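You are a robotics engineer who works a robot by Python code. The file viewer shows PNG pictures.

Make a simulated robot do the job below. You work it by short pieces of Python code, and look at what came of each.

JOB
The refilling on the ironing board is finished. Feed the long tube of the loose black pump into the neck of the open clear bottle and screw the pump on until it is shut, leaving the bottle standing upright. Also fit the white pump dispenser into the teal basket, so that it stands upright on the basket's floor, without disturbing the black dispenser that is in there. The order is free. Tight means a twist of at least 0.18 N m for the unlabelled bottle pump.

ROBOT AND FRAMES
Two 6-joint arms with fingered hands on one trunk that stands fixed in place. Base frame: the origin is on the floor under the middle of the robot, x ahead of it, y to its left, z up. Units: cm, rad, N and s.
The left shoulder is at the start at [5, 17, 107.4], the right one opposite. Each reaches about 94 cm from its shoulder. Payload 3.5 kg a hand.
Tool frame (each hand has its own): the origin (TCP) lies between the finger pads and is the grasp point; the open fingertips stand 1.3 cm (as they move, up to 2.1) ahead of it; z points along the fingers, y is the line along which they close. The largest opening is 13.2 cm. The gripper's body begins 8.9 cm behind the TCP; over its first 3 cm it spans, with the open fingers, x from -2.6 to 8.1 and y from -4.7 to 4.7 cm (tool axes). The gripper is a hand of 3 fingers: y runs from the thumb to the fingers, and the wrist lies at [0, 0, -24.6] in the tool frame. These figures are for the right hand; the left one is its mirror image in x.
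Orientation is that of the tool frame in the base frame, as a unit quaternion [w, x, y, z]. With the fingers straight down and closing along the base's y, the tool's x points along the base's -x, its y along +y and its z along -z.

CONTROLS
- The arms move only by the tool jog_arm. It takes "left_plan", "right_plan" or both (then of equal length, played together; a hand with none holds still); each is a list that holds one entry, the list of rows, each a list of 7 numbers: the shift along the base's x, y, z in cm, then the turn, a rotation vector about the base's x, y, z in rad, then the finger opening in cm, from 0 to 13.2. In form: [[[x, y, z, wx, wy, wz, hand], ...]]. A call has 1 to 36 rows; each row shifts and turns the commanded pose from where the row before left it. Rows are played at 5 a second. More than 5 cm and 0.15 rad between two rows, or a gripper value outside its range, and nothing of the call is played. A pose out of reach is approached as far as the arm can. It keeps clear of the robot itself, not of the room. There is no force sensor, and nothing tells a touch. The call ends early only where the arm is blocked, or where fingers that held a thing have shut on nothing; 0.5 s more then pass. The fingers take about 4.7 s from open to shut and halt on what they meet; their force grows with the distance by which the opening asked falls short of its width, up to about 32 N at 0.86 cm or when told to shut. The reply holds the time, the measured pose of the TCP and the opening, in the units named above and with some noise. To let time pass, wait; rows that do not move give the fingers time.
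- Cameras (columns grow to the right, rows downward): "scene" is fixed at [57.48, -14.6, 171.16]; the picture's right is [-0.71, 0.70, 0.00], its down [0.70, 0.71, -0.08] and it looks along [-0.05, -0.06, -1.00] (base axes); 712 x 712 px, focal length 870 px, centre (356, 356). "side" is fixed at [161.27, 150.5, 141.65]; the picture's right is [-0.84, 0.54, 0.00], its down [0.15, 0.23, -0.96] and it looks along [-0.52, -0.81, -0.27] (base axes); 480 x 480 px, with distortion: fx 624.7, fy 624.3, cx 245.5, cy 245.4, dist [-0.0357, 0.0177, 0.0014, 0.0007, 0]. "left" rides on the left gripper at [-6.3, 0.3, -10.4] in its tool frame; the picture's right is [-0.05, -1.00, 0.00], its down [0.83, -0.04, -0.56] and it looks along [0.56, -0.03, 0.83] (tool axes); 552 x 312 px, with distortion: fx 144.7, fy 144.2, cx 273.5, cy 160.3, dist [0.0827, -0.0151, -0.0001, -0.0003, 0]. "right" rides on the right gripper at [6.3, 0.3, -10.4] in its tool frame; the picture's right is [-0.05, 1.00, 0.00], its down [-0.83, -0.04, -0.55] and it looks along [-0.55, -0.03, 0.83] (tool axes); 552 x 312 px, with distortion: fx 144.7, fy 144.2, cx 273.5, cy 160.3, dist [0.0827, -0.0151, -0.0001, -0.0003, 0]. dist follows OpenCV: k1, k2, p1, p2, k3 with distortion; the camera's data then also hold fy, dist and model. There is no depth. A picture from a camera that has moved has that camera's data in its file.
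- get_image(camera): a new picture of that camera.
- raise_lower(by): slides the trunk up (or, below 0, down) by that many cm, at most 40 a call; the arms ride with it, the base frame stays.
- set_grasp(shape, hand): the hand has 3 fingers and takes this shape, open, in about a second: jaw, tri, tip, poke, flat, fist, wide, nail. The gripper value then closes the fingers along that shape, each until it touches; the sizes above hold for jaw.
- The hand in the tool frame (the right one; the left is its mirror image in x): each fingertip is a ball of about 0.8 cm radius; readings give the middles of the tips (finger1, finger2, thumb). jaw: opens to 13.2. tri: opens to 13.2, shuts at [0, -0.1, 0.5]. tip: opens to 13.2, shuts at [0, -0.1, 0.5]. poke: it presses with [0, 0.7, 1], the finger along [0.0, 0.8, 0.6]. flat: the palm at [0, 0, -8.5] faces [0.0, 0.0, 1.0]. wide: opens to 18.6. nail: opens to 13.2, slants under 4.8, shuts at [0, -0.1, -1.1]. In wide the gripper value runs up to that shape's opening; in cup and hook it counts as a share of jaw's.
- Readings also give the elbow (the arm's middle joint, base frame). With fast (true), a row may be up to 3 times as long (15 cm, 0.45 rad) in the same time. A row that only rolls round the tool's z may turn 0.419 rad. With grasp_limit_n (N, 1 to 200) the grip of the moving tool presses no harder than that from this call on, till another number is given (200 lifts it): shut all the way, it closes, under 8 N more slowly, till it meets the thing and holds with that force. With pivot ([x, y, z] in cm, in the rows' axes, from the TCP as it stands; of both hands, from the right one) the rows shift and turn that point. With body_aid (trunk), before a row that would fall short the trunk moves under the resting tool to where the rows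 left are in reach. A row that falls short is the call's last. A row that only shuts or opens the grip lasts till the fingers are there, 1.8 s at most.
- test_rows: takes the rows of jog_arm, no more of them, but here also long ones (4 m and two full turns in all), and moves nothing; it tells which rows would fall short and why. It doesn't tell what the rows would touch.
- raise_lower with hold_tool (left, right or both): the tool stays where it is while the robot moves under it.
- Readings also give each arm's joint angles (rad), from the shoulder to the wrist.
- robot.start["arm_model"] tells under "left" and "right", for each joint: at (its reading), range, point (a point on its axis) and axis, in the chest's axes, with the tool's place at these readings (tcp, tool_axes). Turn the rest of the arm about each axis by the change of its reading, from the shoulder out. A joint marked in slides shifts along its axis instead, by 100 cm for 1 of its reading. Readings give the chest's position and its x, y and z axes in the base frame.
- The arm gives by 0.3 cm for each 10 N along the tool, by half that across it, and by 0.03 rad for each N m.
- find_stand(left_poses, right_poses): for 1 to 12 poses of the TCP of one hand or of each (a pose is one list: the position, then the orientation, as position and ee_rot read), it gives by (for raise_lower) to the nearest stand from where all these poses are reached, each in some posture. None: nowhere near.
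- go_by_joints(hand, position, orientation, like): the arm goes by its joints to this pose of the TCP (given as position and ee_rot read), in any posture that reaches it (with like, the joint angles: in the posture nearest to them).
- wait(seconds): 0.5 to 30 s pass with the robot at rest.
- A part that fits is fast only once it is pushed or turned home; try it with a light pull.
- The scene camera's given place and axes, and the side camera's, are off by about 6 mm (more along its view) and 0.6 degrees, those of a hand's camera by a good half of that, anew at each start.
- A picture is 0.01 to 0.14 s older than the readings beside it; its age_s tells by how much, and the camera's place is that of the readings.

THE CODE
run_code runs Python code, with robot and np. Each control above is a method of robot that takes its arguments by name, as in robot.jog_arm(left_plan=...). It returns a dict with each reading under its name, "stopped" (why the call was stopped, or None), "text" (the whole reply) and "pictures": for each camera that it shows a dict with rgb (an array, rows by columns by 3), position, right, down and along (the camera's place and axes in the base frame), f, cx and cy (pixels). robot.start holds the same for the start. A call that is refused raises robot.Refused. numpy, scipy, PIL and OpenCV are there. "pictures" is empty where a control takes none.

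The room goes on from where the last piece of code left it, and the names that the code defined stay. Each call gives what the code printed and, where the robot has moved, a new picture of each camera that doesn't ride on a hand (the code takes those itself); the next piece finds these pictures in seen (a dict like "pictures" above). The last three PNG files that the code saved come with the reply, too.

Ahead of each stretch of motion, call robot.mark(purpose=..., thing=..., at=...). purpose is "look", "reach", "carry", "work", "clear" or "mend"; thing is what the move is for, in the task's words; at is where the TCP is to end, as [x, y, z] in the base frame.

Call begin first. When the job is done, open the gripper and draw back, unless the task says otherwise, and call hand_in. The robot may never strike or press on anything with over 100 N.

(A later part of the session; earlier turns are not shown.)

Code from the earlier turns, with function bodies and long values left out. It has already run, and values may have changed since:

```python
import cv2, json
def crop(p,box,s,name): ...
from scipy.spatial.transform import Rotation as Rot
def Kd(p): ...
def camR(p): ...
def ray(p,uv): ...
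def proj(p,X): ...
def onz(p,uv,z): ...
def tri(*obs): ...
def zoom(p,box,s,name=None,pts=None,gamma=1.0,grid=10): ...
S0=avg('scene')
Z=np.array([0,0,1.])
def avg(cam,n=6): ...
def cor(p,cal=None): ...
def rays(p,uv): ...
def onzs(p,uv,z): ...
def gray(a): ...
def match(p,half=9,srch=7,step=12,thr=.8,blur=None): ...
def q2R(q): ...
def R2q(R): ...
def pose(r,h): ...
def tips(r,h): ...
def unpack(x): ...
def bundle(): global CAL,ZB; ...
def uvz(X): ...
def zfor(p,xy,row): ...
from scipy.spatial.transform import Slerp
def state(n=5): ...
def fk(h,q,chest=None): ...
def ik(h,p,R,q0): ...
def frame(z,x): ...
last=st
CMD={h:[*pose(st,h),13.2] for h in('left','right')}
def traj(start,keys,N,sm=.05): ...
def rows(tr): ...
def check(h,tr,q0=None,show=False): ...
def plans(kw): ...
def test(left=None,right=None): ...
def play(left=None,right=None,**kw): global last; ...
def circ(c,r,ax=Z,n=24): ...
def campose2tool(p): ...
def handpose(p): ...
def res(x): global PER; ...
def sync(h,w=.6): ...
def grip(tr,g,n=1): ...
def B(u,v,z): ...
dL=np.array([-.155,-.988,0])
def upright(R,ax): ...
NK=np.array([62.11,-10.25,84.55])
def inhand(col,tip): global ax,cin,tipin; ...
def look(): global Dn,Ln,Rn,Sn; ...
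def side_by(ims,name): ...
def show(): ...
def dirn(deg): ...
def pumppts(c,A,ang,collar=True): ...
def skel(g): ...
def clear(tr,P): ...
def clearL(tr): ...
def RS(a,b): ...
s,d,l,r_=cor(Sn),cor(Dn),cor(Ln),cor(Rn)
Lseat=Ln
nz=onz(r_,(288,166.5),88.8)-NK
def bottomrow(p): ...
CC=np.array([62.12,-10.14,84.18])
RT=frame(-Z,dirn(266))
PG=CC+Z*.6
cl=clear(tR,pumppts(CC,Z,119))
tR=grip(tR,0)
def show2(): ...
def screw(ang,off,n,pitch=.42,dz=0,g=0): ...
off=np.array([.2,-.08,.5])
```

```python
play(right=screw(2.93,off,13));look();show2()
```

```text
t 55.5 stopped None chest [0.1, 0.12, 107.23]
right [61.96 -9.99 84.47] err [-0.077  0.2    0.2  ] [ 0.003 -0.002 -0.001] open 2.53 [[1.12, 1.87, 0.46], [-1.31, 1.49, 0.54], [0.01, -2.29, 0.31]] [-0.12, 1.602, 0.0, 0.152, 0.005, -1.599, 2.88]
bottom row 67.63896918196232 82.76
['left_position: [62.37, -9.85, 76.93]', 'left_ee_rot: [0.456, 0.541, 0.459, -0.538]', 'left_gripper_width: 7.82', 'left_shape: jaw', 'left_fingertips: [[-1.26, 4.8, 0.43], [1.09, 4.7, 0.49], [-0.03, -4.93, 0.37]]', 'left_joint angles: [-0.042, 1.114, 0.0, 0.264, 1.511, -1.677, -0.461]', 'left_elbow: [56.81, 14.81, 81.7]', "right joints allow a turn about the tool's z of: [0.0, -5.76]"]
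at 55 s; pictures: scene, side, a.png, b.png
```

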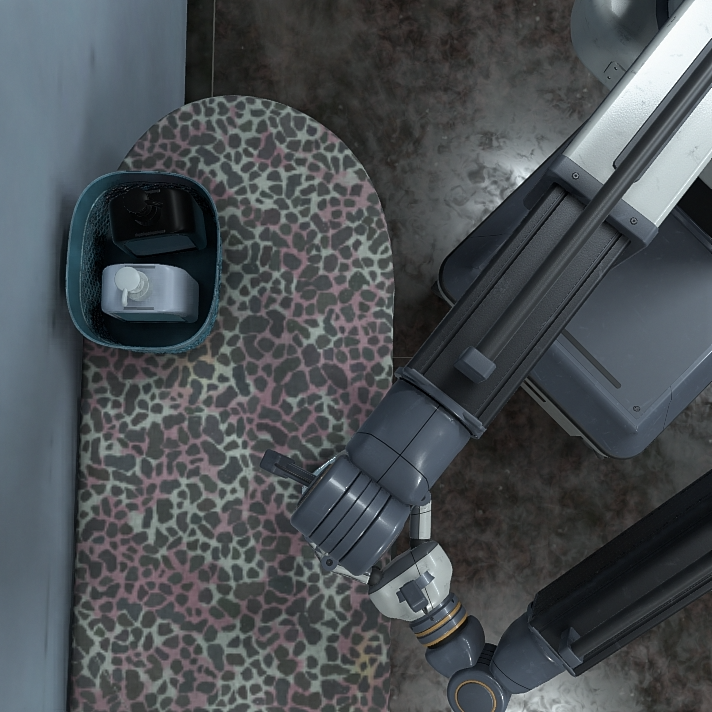

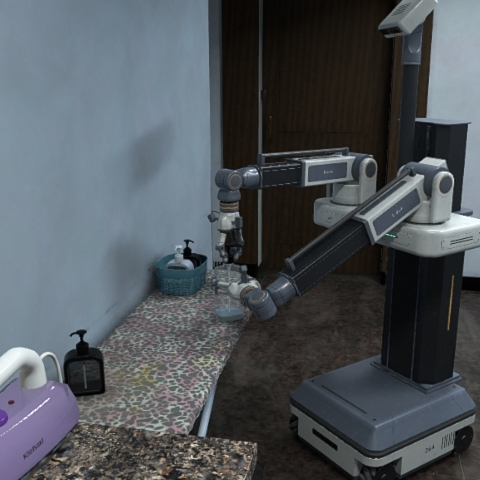

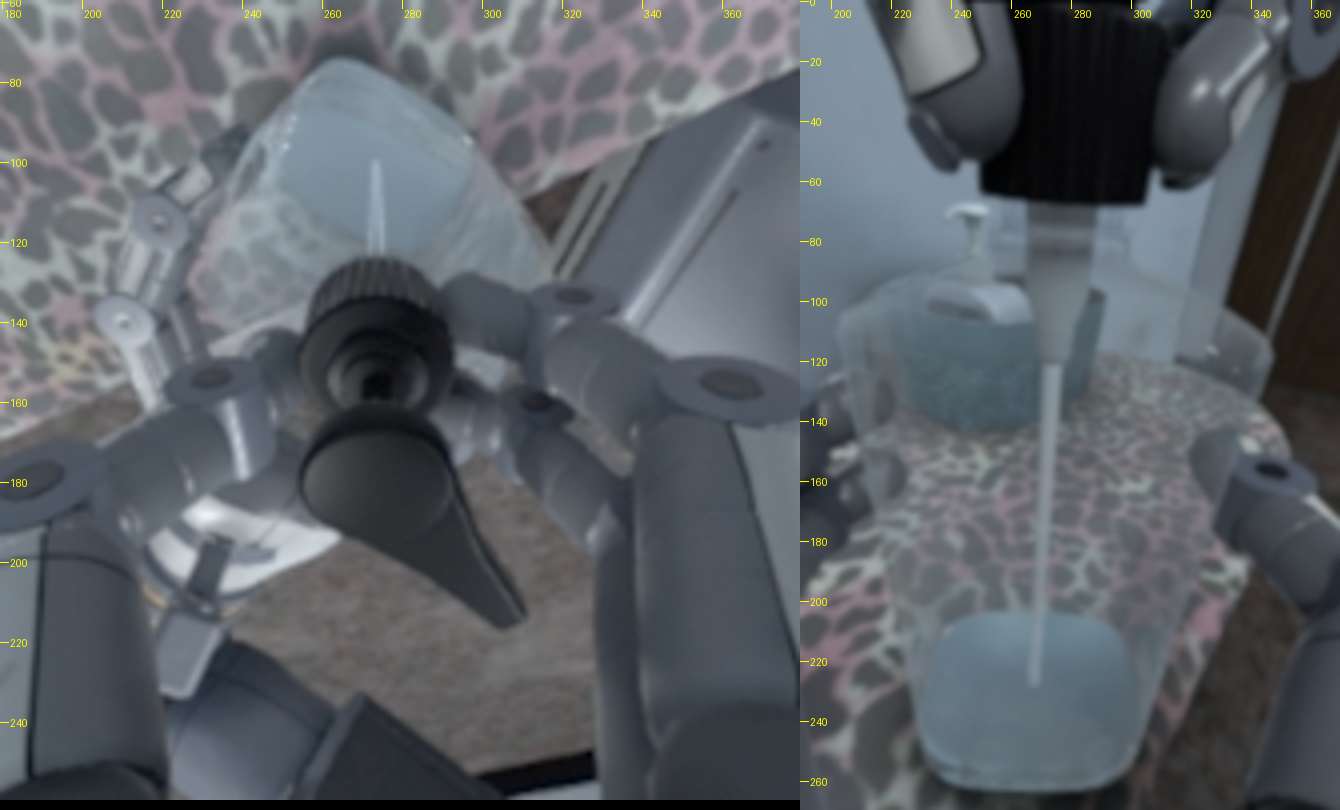

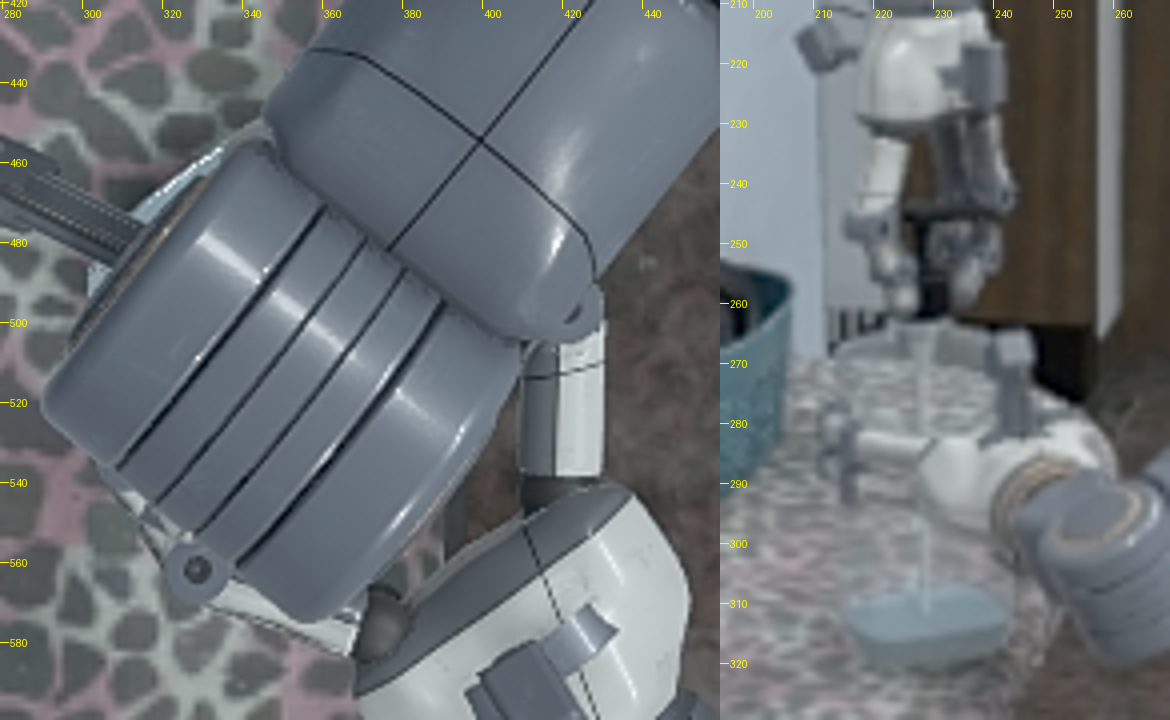

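```python
p,R,_=CMD['right'];c=p+R.apply(off);print(c)
def rewind(ang,ctr,gs):
    p,R,_=CMD['right'];tr=grip([tuple(CMD['right'])],5.5);n=len(gs)
    w=np.ones(n);w[0]=w[-1]=.5;f=np.cumsum(w)/w.sum()
    for i,(k,g) in enumerate(zip(f,gs)): tr.append((p+(ctr-p)*min(1,(i+1)/4),Rot.from_rotvec(Z*ang*k)*R,g))
    return tr
ctr=np.array([c[0]-.04,c[1]+.02,84.42])
tR=rewind(np.radians(258),ctr,[8]*12+[7.4,6.8,6.2,5.6,5,4.5,4.2])
check('right',tR);cl=clear(tR,pumppts(np.array([c[0],c[1],83.8]),Z,145,False));print(cl,clearL(tR));assert cl.min()>.3
robot.mark(purpose='work',thing='screw the black pump on: fresh grip for the next turn',at=[float(x) for x in ctr])
play(right=grip(tR,0));look();show2();Rg=Rn
```

```text
[ 62.186 -10.345  83.77 ]
right step 0.06 0.25 
 min [-0.116  1.599 -0.     0.154 -0.    -1.601 -1.632] 
 max [-0.113  1.601 -0.     0.155 -0.    -1.599  2.874] 
 end [-0.113  1.601 -0.     0.155 -0.    -1.601 -1.632] dq 0.25
[1.  2.2 2.9 3.1 3.2 3.2 3.1 2.6 1.6 0.8 0.6 0.7 1.5 2.4 3.  3.1 2.9 2.7
 2.5 1.8 1.3] [5.4 4.5 4.3 4.7 4.1 3.6 3.6 4.1 5.  4.5 4.2 4.1 4.1 4.1 4.1 4.3 3.9 3.7
 4.1 4.1 4.2]
t 62.2 stopped None chest [0.13, 0.12, 107.23]
right [ 62.2  -10.25  84.27] err [ 0.054  0.075 -0.15 ] [ 0.002  0.002 -0.002] open 2.64 [[1.12, 1.87, 0.46], [-1.12, 2.03, 0.48], [0.01, -2.18, 0.31]] [-0.117, 1.6, 0.0, 0.155, 0.003, -1.6, -1.625]
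bottom row 68.40029615908267 82.72
['left_position: [62.36, -9.77, 76.87]', 'left_ee_rot: [0.457, 0.54, 0.459, -0.537]', 'left_gripper_width: 7.81', 'left_shape: jaw', 'left_fingertips: [[-1.26, 4.8, 0.43], [1.09, 4.7, 0.49], [-0.03, -4.93, 0.37]]', 'left_joint angles: [-0.04, 1.114, 0.0, 0.264, 1.511, -1.677, -0.463]', 'left_elbow: [57.25, 15.07, 81.55]', "right joints allow a turn about the tool's z of: [4.538, -1.396]"]
at 62 s; pictures: scene, side, a.png, b.png
```

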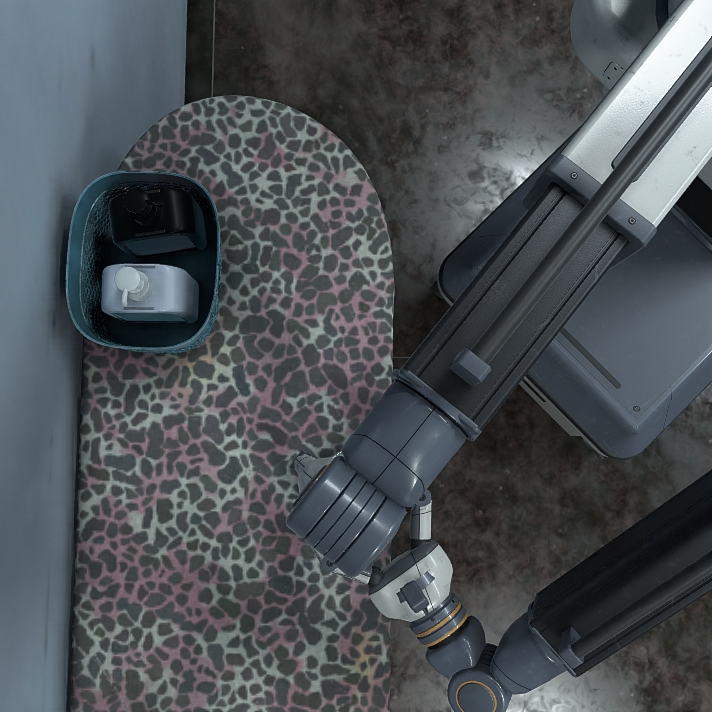

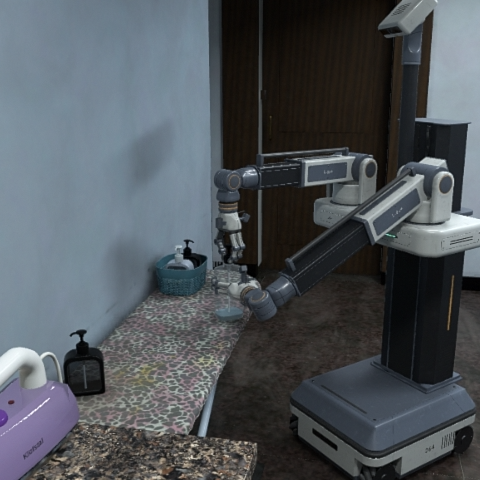

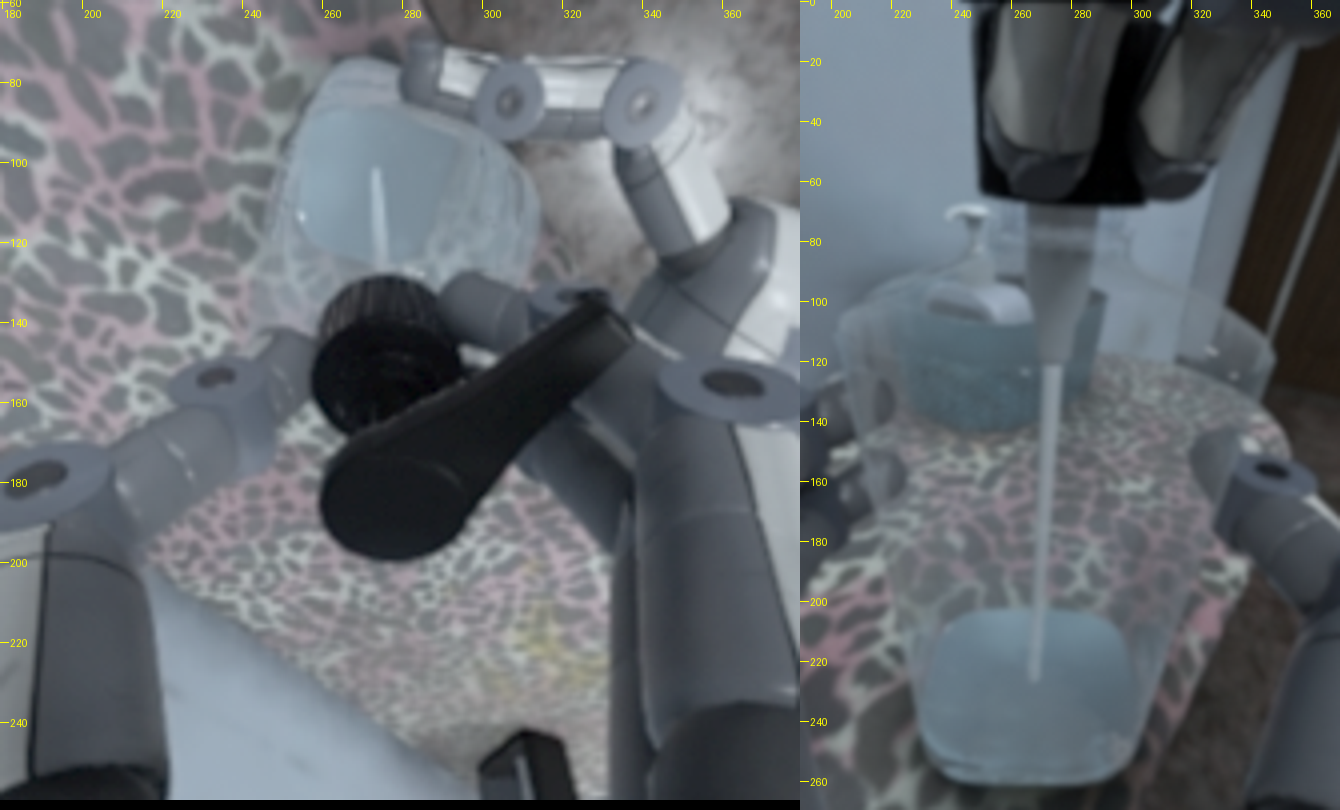

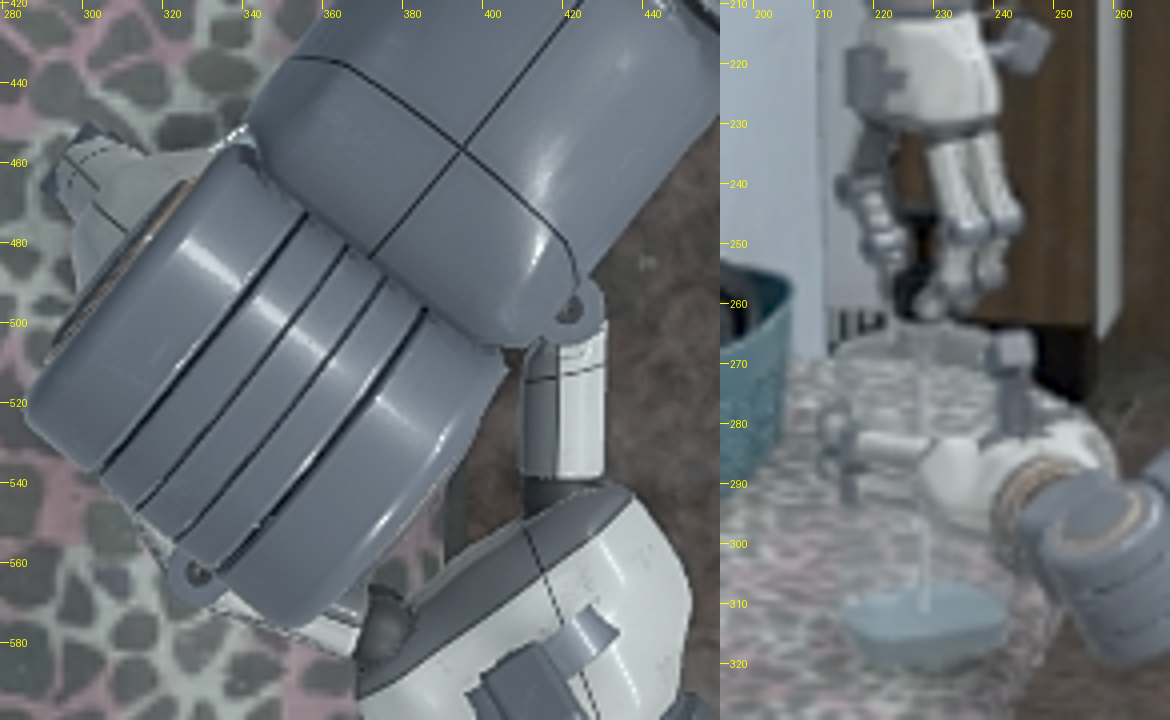

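```python
off=np.array([-.1,.08,.5])
robot.mark(purpose='work',thing='screw the black pump tight on the clear bottle',at=[float(x) for x in ctr-Z*.3])
play(right=screw(1.5,off,9,pitch=.4));look();show2()
```

```text
t 64.4 stopped None chest [0.13, 0.12, 107.23]
right [ 62.08 -10.15  84.15] err [-0.049  0.001 -0.175] [-0.002  0.004 -0.004] open 2.51 [[1.12, 1.87, 0.46], [-1.12, 2.03, 0.48], [0.05, -2.07, 0.38]] [-0.122, 1.599, 0.0, 0.155, 0.0, -1.6, -0.119]
bottom row 70.18866170167485 82.62
['left_position: [62.37, -9.76, 76.88]', 'left_ee_rot: [0.456, 0.54, 0.459, -0.539]', 'left_gripper_width: 7.81', 'left_shape: jaw', 'left_fingertips: [[-1.26, 4.8, 0.43], [1.09, 4.7, 0.49], [-0.03, -4.93, 0.37]]', 'left_joint angles: [-0.04, 1.114, 0.0, 0.264, 1.511, -1.679, -0.459]', 'left_elbow: [57.45, 14.93, 81.66]', "right joints allow a turn about the tool's z of: [3.142, -2.793]"]
at 64 s; pictures: scene, side, a.png, b.png
```

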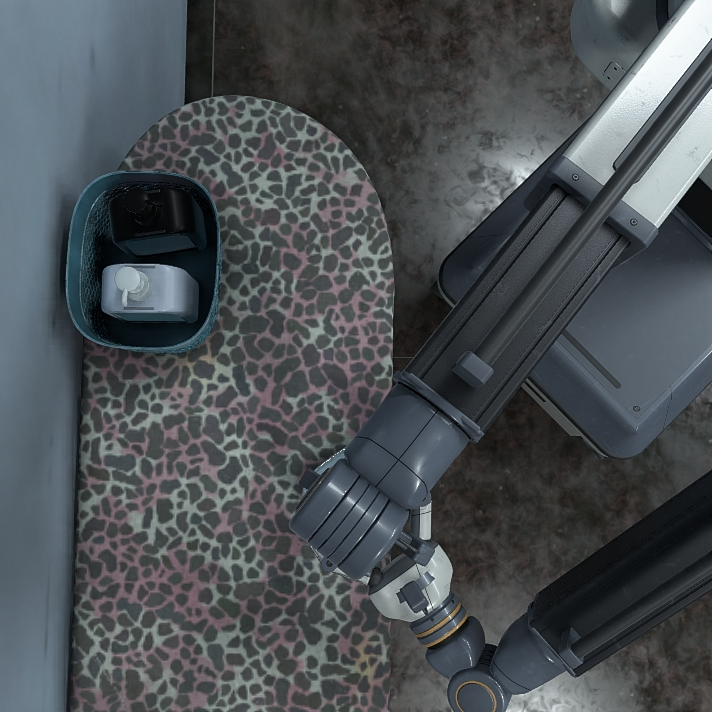

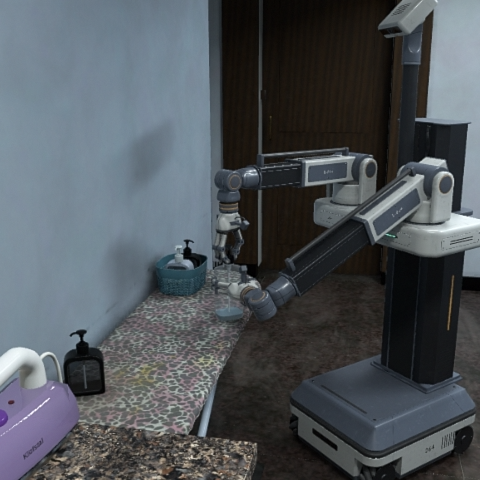

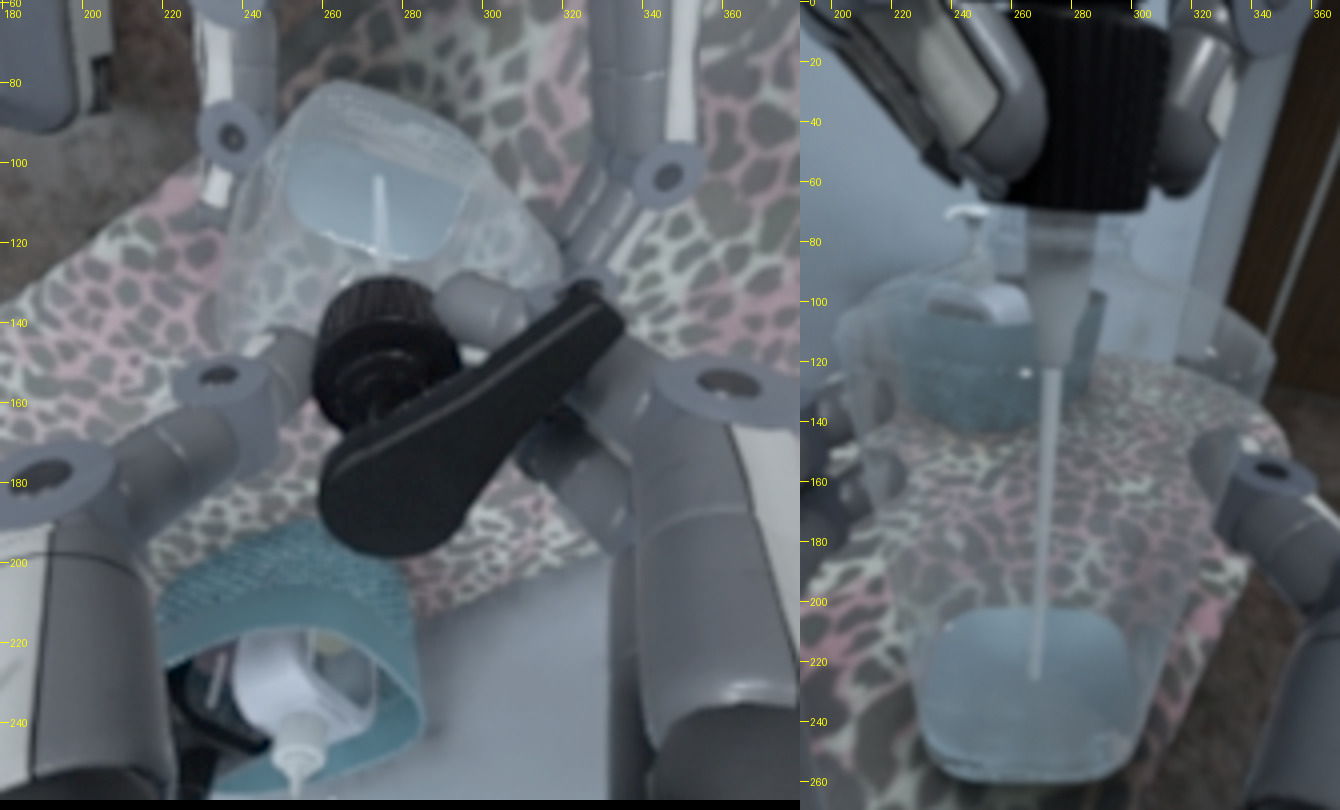

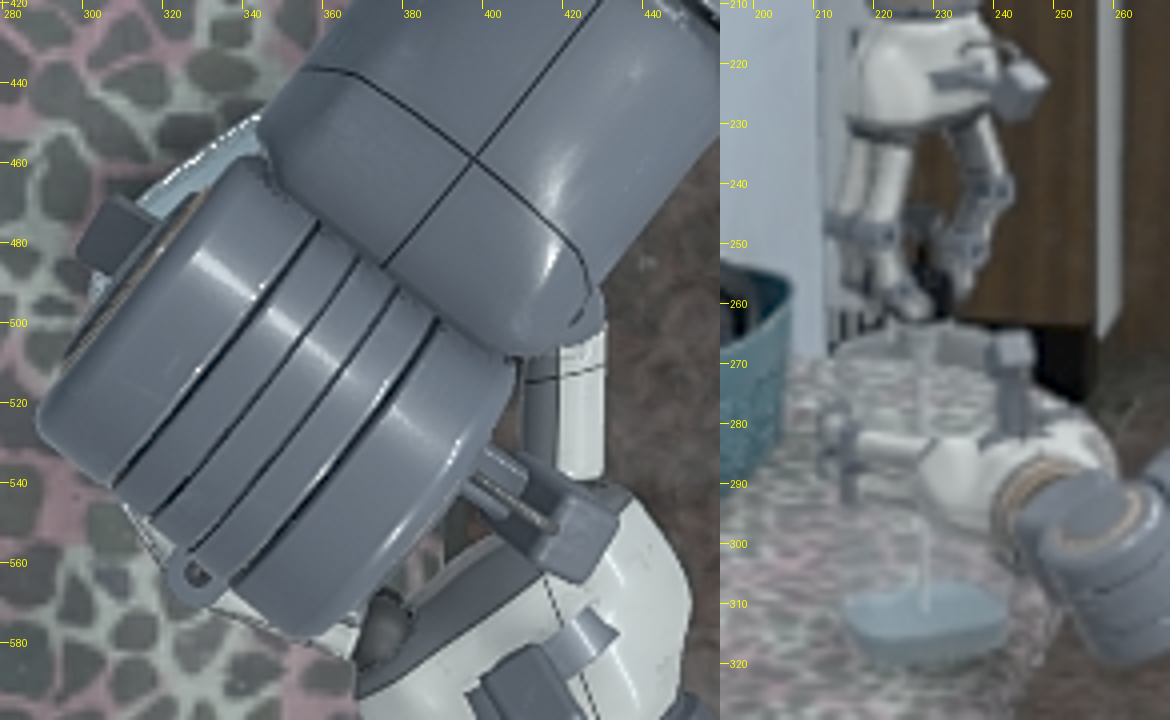

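```python
play(right=screw(1.0,off,8,pitch=.38));look();show2()
```

```text
t 66.4 stopped None chest [0.13, 0.11, 107.23]
right [ 62.14 -10.08  84.12] err [-0.101  0.021 -0.144] [ 0.001 -0.002 -0.001] open 2.44 [[1.12, 1.87, 0.46], [-1.12, 2.03, 0.48], [0.05, -2.07, 0.38]] [-0.122, 1.599, 0.0, 0.155, 0.0, -1.595, 0.88]
bottom row 70.56130270719181 82.6
['left_position: [62.37, -9.76, 76.85]', 'left_ee_rot: [-0.458, -0.538, -0.458, 0.539]', 'left_gripper_width: 7.82', 'left_shape: jaw', 'left_fingertips: [[-1.26, 4.8, 0.43], [1.19, 4.85, 0.53], [-0.02, -4.89, 0.4]]', 'left_joint angles: [-0.04, 1.112, 0.0, 0.264, 1.517, -1.682, -0.463]', 'left_elbow: [57.25, 15.22, 81.34]', "right joints allow a turn about the tool's z of: [2.094, -3.84]"]
at 66 s; pictures: scene, side, a.png, b.png
```

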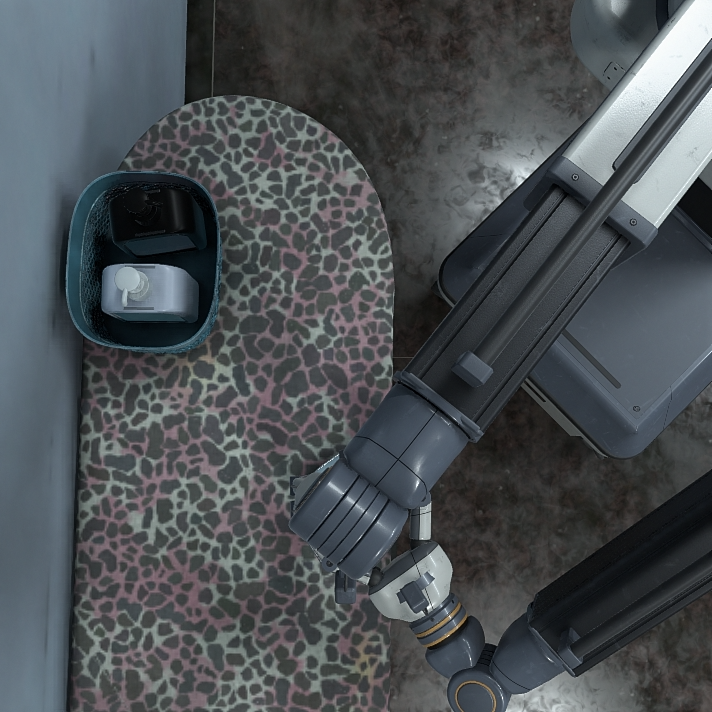

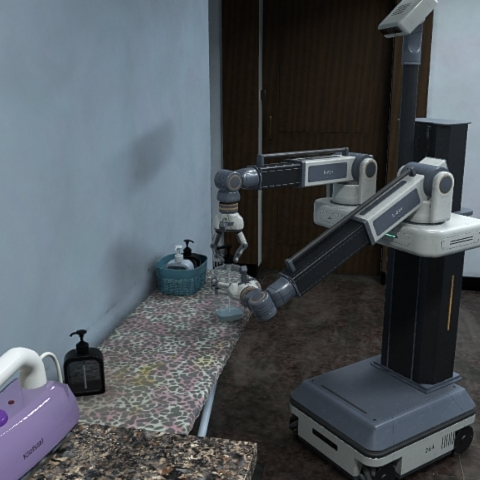

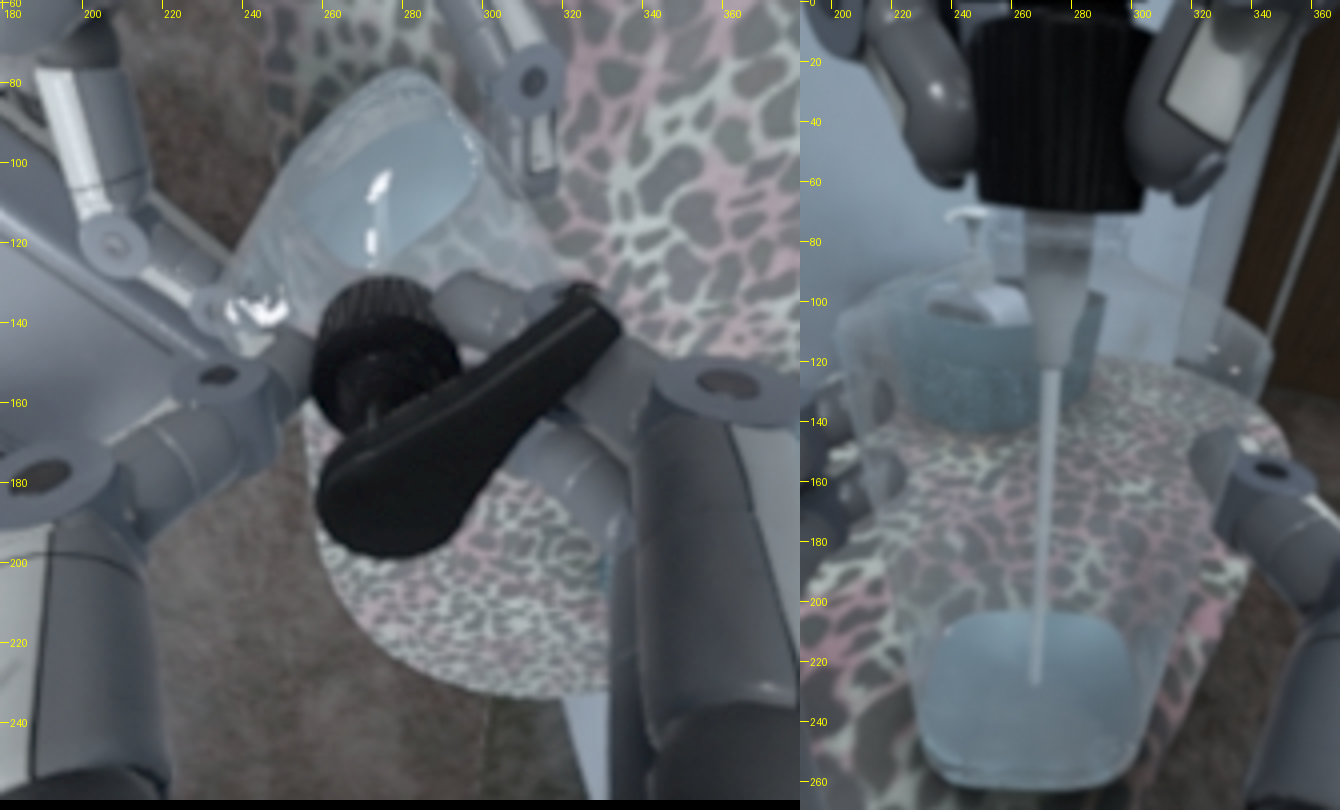

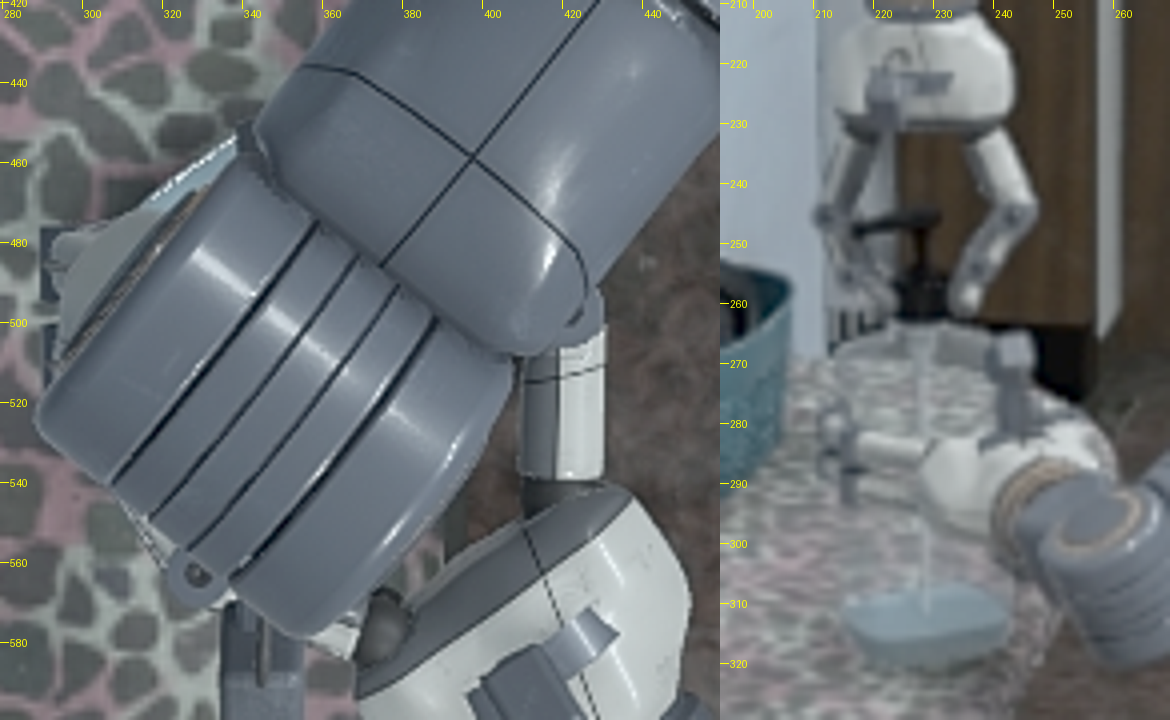

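```python
play(right=screw(1.05,off,8,pitch=.38));look();show2()
```

```text
t 68.6 stopped None chest [0.13, 0.12, 107.23]
right [ 62.35 -10.24  84.11] err [ 0.004 -0.066 -0.091] [-0.001  0.006  0.006] open 2.48 [[1.18, 1.82, 0.51], [-1.12, 2.03, 0.48], [0.05, -2.07, 0.38]] [-0.12, 1.597, 0.0, 0.159, 0.0, -1.602, 1.92]
bottom row 71.99640389488545 82.54
['left_position: [62.35, -9.76, 76.84]', 'left_ee_rot: [0.455, 0.541, 0.455, -0.541]', 'left_gripper_width: 7.83', 'left_shape: jaw', 'left_fingertips: [[-1.26, 4.8, 0.43], [1.19, 4.85, 0.53], [-0.02, -4.89, 0.4]]', 'left_joint angles: [-0.04, 1.112, 0.0, 0.265, 1.513, -1.688, -0.463]', 'left_elbow: [57.41, 15.0, 81.42]', "right joints allow a turn about the tool's z of: [1.047, -4.887]"]
at 69 s; pictures: scene, side, a.png, b.png
```

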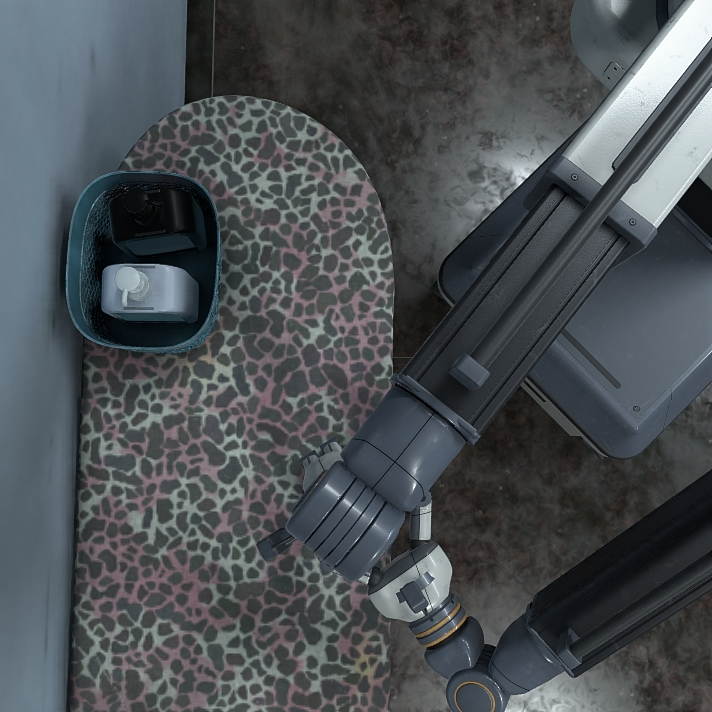

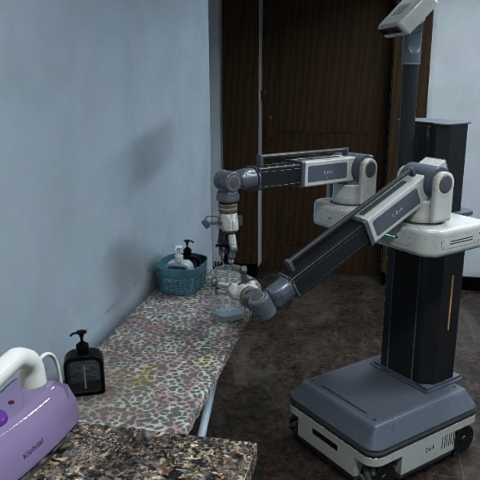

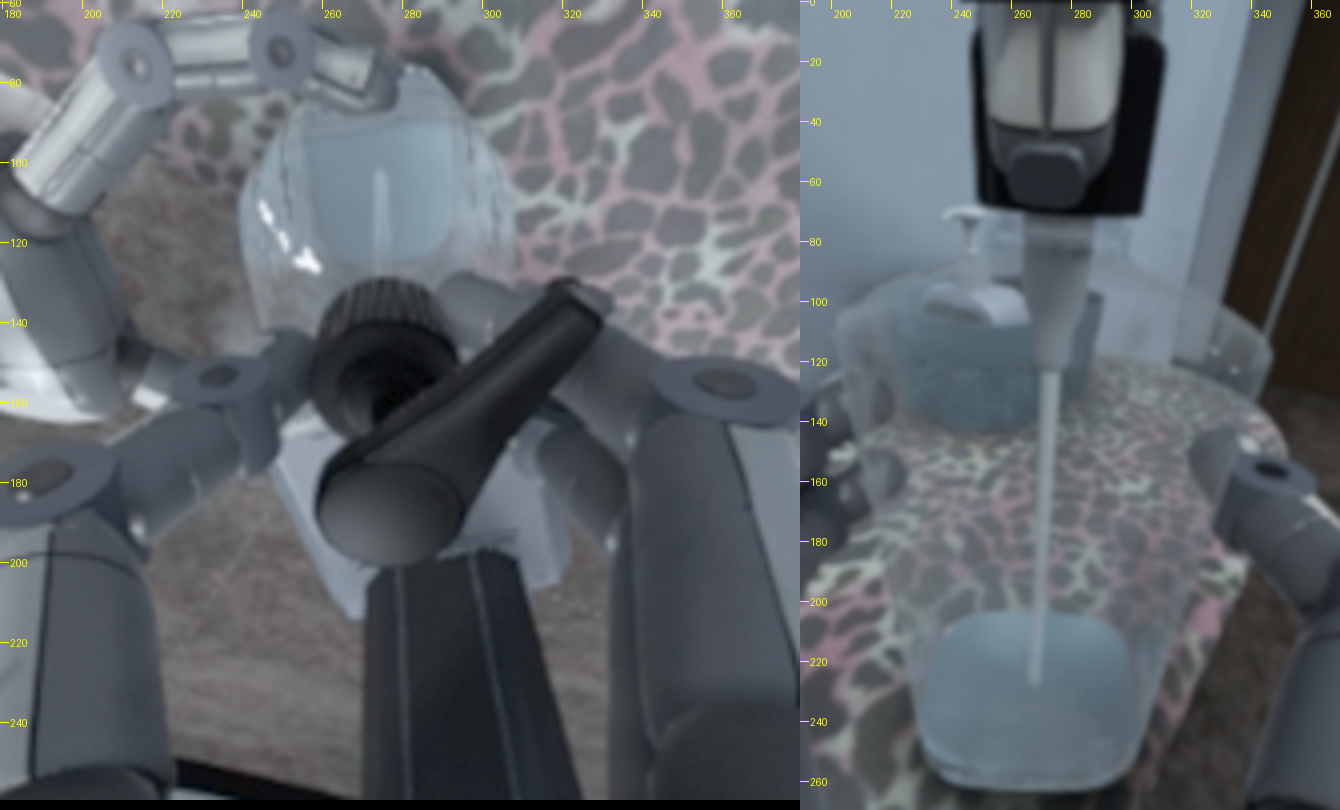

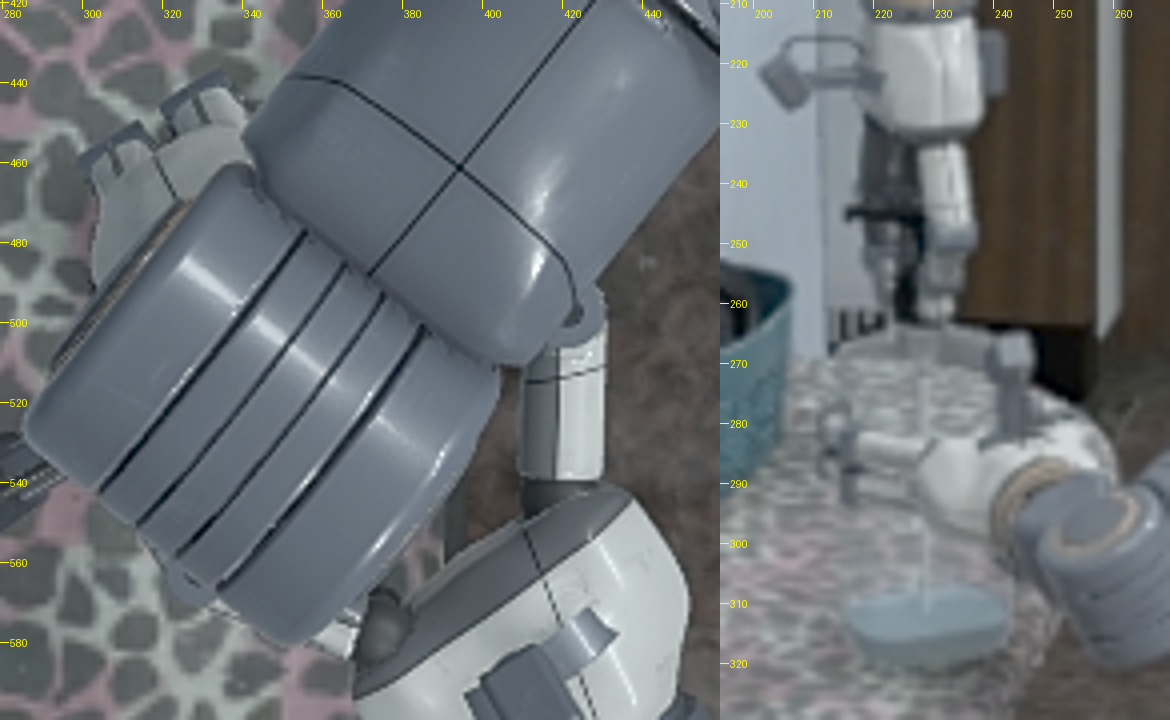

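```python
Ra,La=Rn,Ln
play(right=screw(.35,off,4,pitch=.1));look();show2()
def shift(a,b,box):
    x0,y0,x1,y1=box;return np.round(cv2.phaseCorrelate(gray(a['rgb'])[y0:y1,x0:x1].copy(),gray(b['rgb'])[y0:y1,x0:x1].copy(),cv2.createHanningWindow((x1-x0,y1-y0),cv2.CV_32F))[0],2)
print(shift(Lseat,La,(350,20,450,120)),shift(Lseat,Ln,(350,20,450,120)))
```

```text
t 69.6 stopped None chest [0.12, 0.12, 107.23]
right [ 62.33 -10.17  84.13] err [-0.028  0.047 -0.065] [0.001 0.004 0.015] open 2.45 [[1.18, 1.82, 0.51], [-1.12, 2.03, 0.48], [0.05, -2.07, 0.38]] [-0.119, 1.597, 0.0, 0.157, 0.002, -1.597, 2.26]
bottom row 71.97669298888407 82.54
['left_position: [62.13, -9.81, 76.88]', 'left_ee_rot: [0.455, 0.542, 0.453, -0.541]', 'left_gripper_width: 7.82', 'left_shape: jaw', 'left_fingertips: [[-1.26, 4.8, 0.43], [1.19, 4.85, 0.53], [-0.02, -5.04, 0.32]]', 'left_joint angles: [-0.04, 1.112, 0.0, 0.265, 1.511, -1.691, -0.466]', 'left_elbow: [57.58, 14.77, 81.32]', "right joints allow a turn about the tool's z of: [0.698, -5.236]"]
[-2.59  1.02] [-3.64  0.35]
at 70 s; pictures: scene, side, a.png, b.png
```

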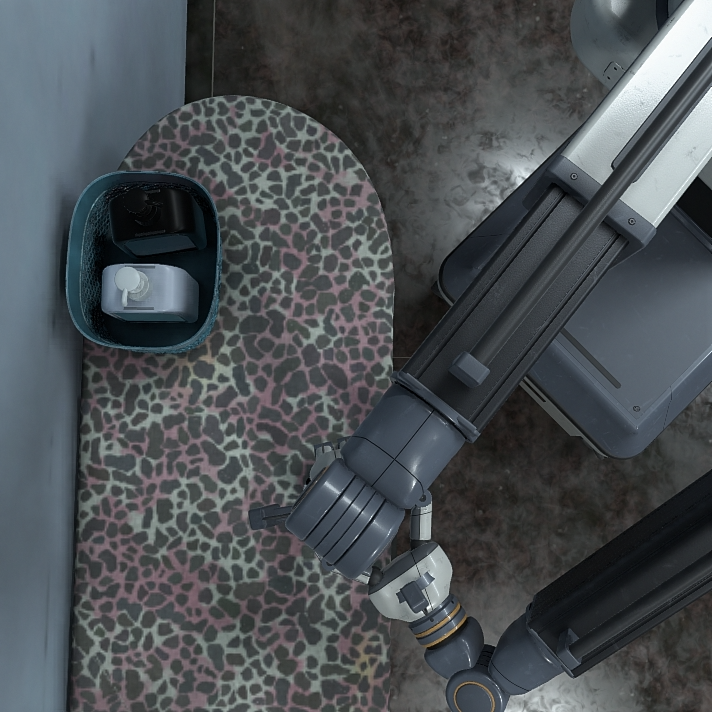

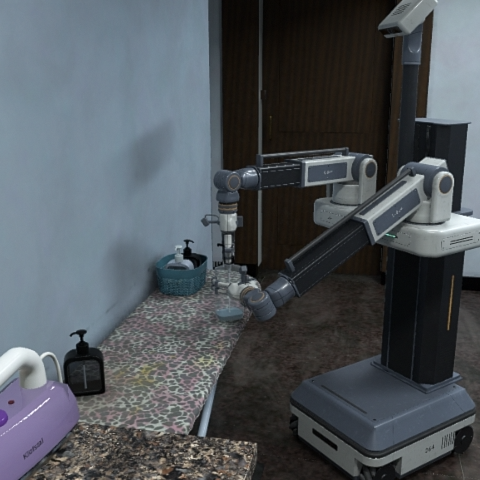

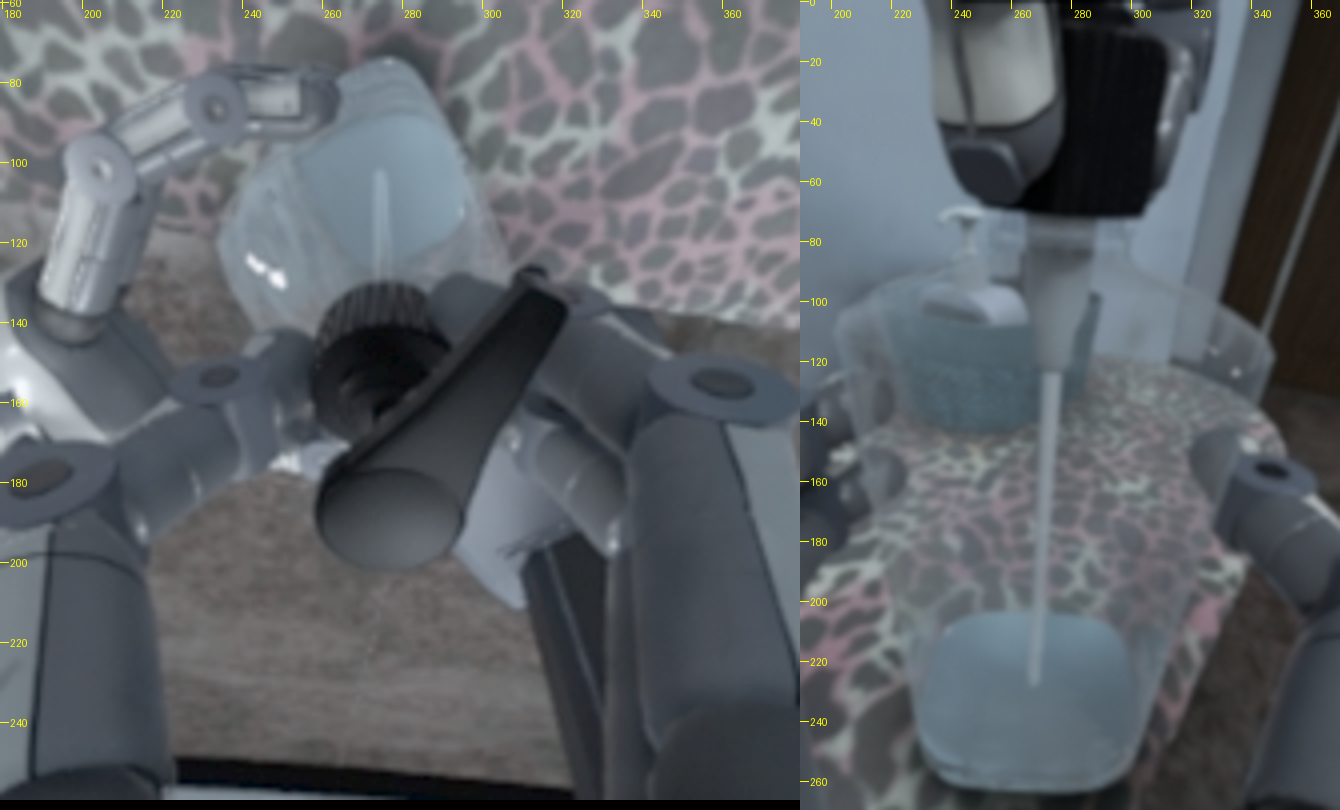

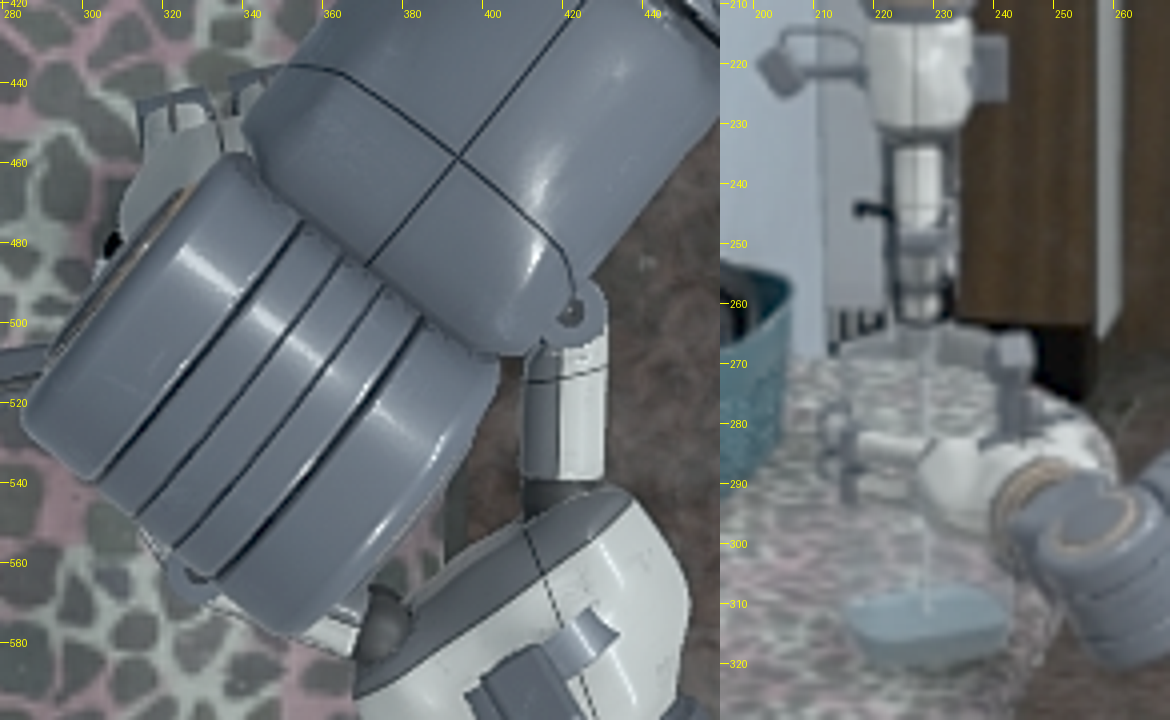

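```python
p,R,_=CMD['right'];xa=np.degrees(np.arctan2(*R.apply([1,0,0])[1::-1]));print(xa)
end=p+np.array([-8,-5,17.])
tR=grip([tuple(CMD['right'])],6);tR+=traj(tR[-1],[(.45,p+Z*9.5,R,6.5),(1,end,R,11)],15,sm=.06)[1:]
pl,Rl,_=CMD['left']
tL=[tuple(CMD['left'])]*11+[(pl,Rl,g) for g in (8.5,9.1,9.7,10.3,10.9,11.5)]
cl=clear(tR,pumppts(np.array([62.25,-10.2,83.6]),Z,xa-30,False));print(cl,len(tR),len(tL));assert cl.min()>.5
check('right',tR)
robot.mark(purpose='clear',thing='black pump, screwed onto the clear bottle',at=[float(x) for x in end])
play(tL,tR)
assert last['left_gripper_width']>10.3
endL=pl-dL*13+Z*2.5+[-1,0,0]
tL=traj(CMD['left'],[(.45,pl-dL*6,Rl,13.2),(1,endL,Rl,13.2)],10,sm=.08);check('left',tL)
robot.mark(purpose='clear',thing='clear bottle',at=[float(x) for x in endL])
play(left=tL);look()
side_by([zoom(S0,(50,150,410,620),1.8,grid=40,gamma=.7),zoom(Sn,(50,150,410,620),1.8,grid=40,gamma=.7)],'a.png')
zoom(Dn,(145,225,260,335),8,'b.png',gamma=.8);zoom(Ln,(190,20,340,210),5,'c.png',gamma=.8)
```

```text
-33.48793466229103
[ 1.1  2.5  2.5  2.5  1.8  1.4  1.8  3.1  4.6  5.6  6.6  7.7  9.  10.3
 11.4 11.9 12. ] 17 17
right step 1.92 0.0 
 min [-0.114  1.597 -0.     0.107 -0.    -1.93   2.188] 
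 max [-0.032  1.93   0.     0.164 -0.    -1.597  2.27 ] 
 end [-0.032  1.93  -0.     0.107 -0.    -1.93   2.188] dq 0.03
t 74.6 stopped None chest [0.11, 0.11, 107.23]
left [62.18 -9.83 76.88] err [-0.098 -0.044 -0.12 ] [-0.    -0.002 -0.011] open 11.52 [[-1.17, 6.47, 0.6], [1.23, 6.49, 0.57], [0.03, -6.71, 0.49]] [-0.04, 1.11, 0.0, 0.264, 1.517, -1.681, -0.466]
right [ 54.39 -15.05 101.22] err [0.032 0.167 0.025] [0.003 0.003 0.004] open 11.0 [[1.2, 6.21, 0.6], [-1.21, 6.26, 0.64], [0.04, -6.37, 0.38]] [-0.04, 1.93, 0.0, 0.106, 0.003, -1.932, 2.192]
left step 1.87 0.0 
 min [-0.043  1.111 -0.     0.262  1.438 -1.862 -0.463] 
 max [ 0.163  1.155  0.     0.27   1.521 -1.672 -0.435] 
 end [ 0.163  1.155 -0.     0.268  1.438 -1.862 -0.435] dq 0.03
t 76.8 stopped None chest [0.11, 0.13, 107.23]
left [63.26  3.14 79.41] err [-0.032  0.082 -0.09 ] [-0.    -0.002 -0.007] open 13.17 [[-1.2, 7.39, 0.53], [1.18, 7.46, 0.46], [0.01, -7.58, 0.35]] [0.166, 1.157, 0.0, 0.269, 1.435, -1.871, -0.438]
at 77 s; pictures: scene, side, a.png, b.png, c.png
```

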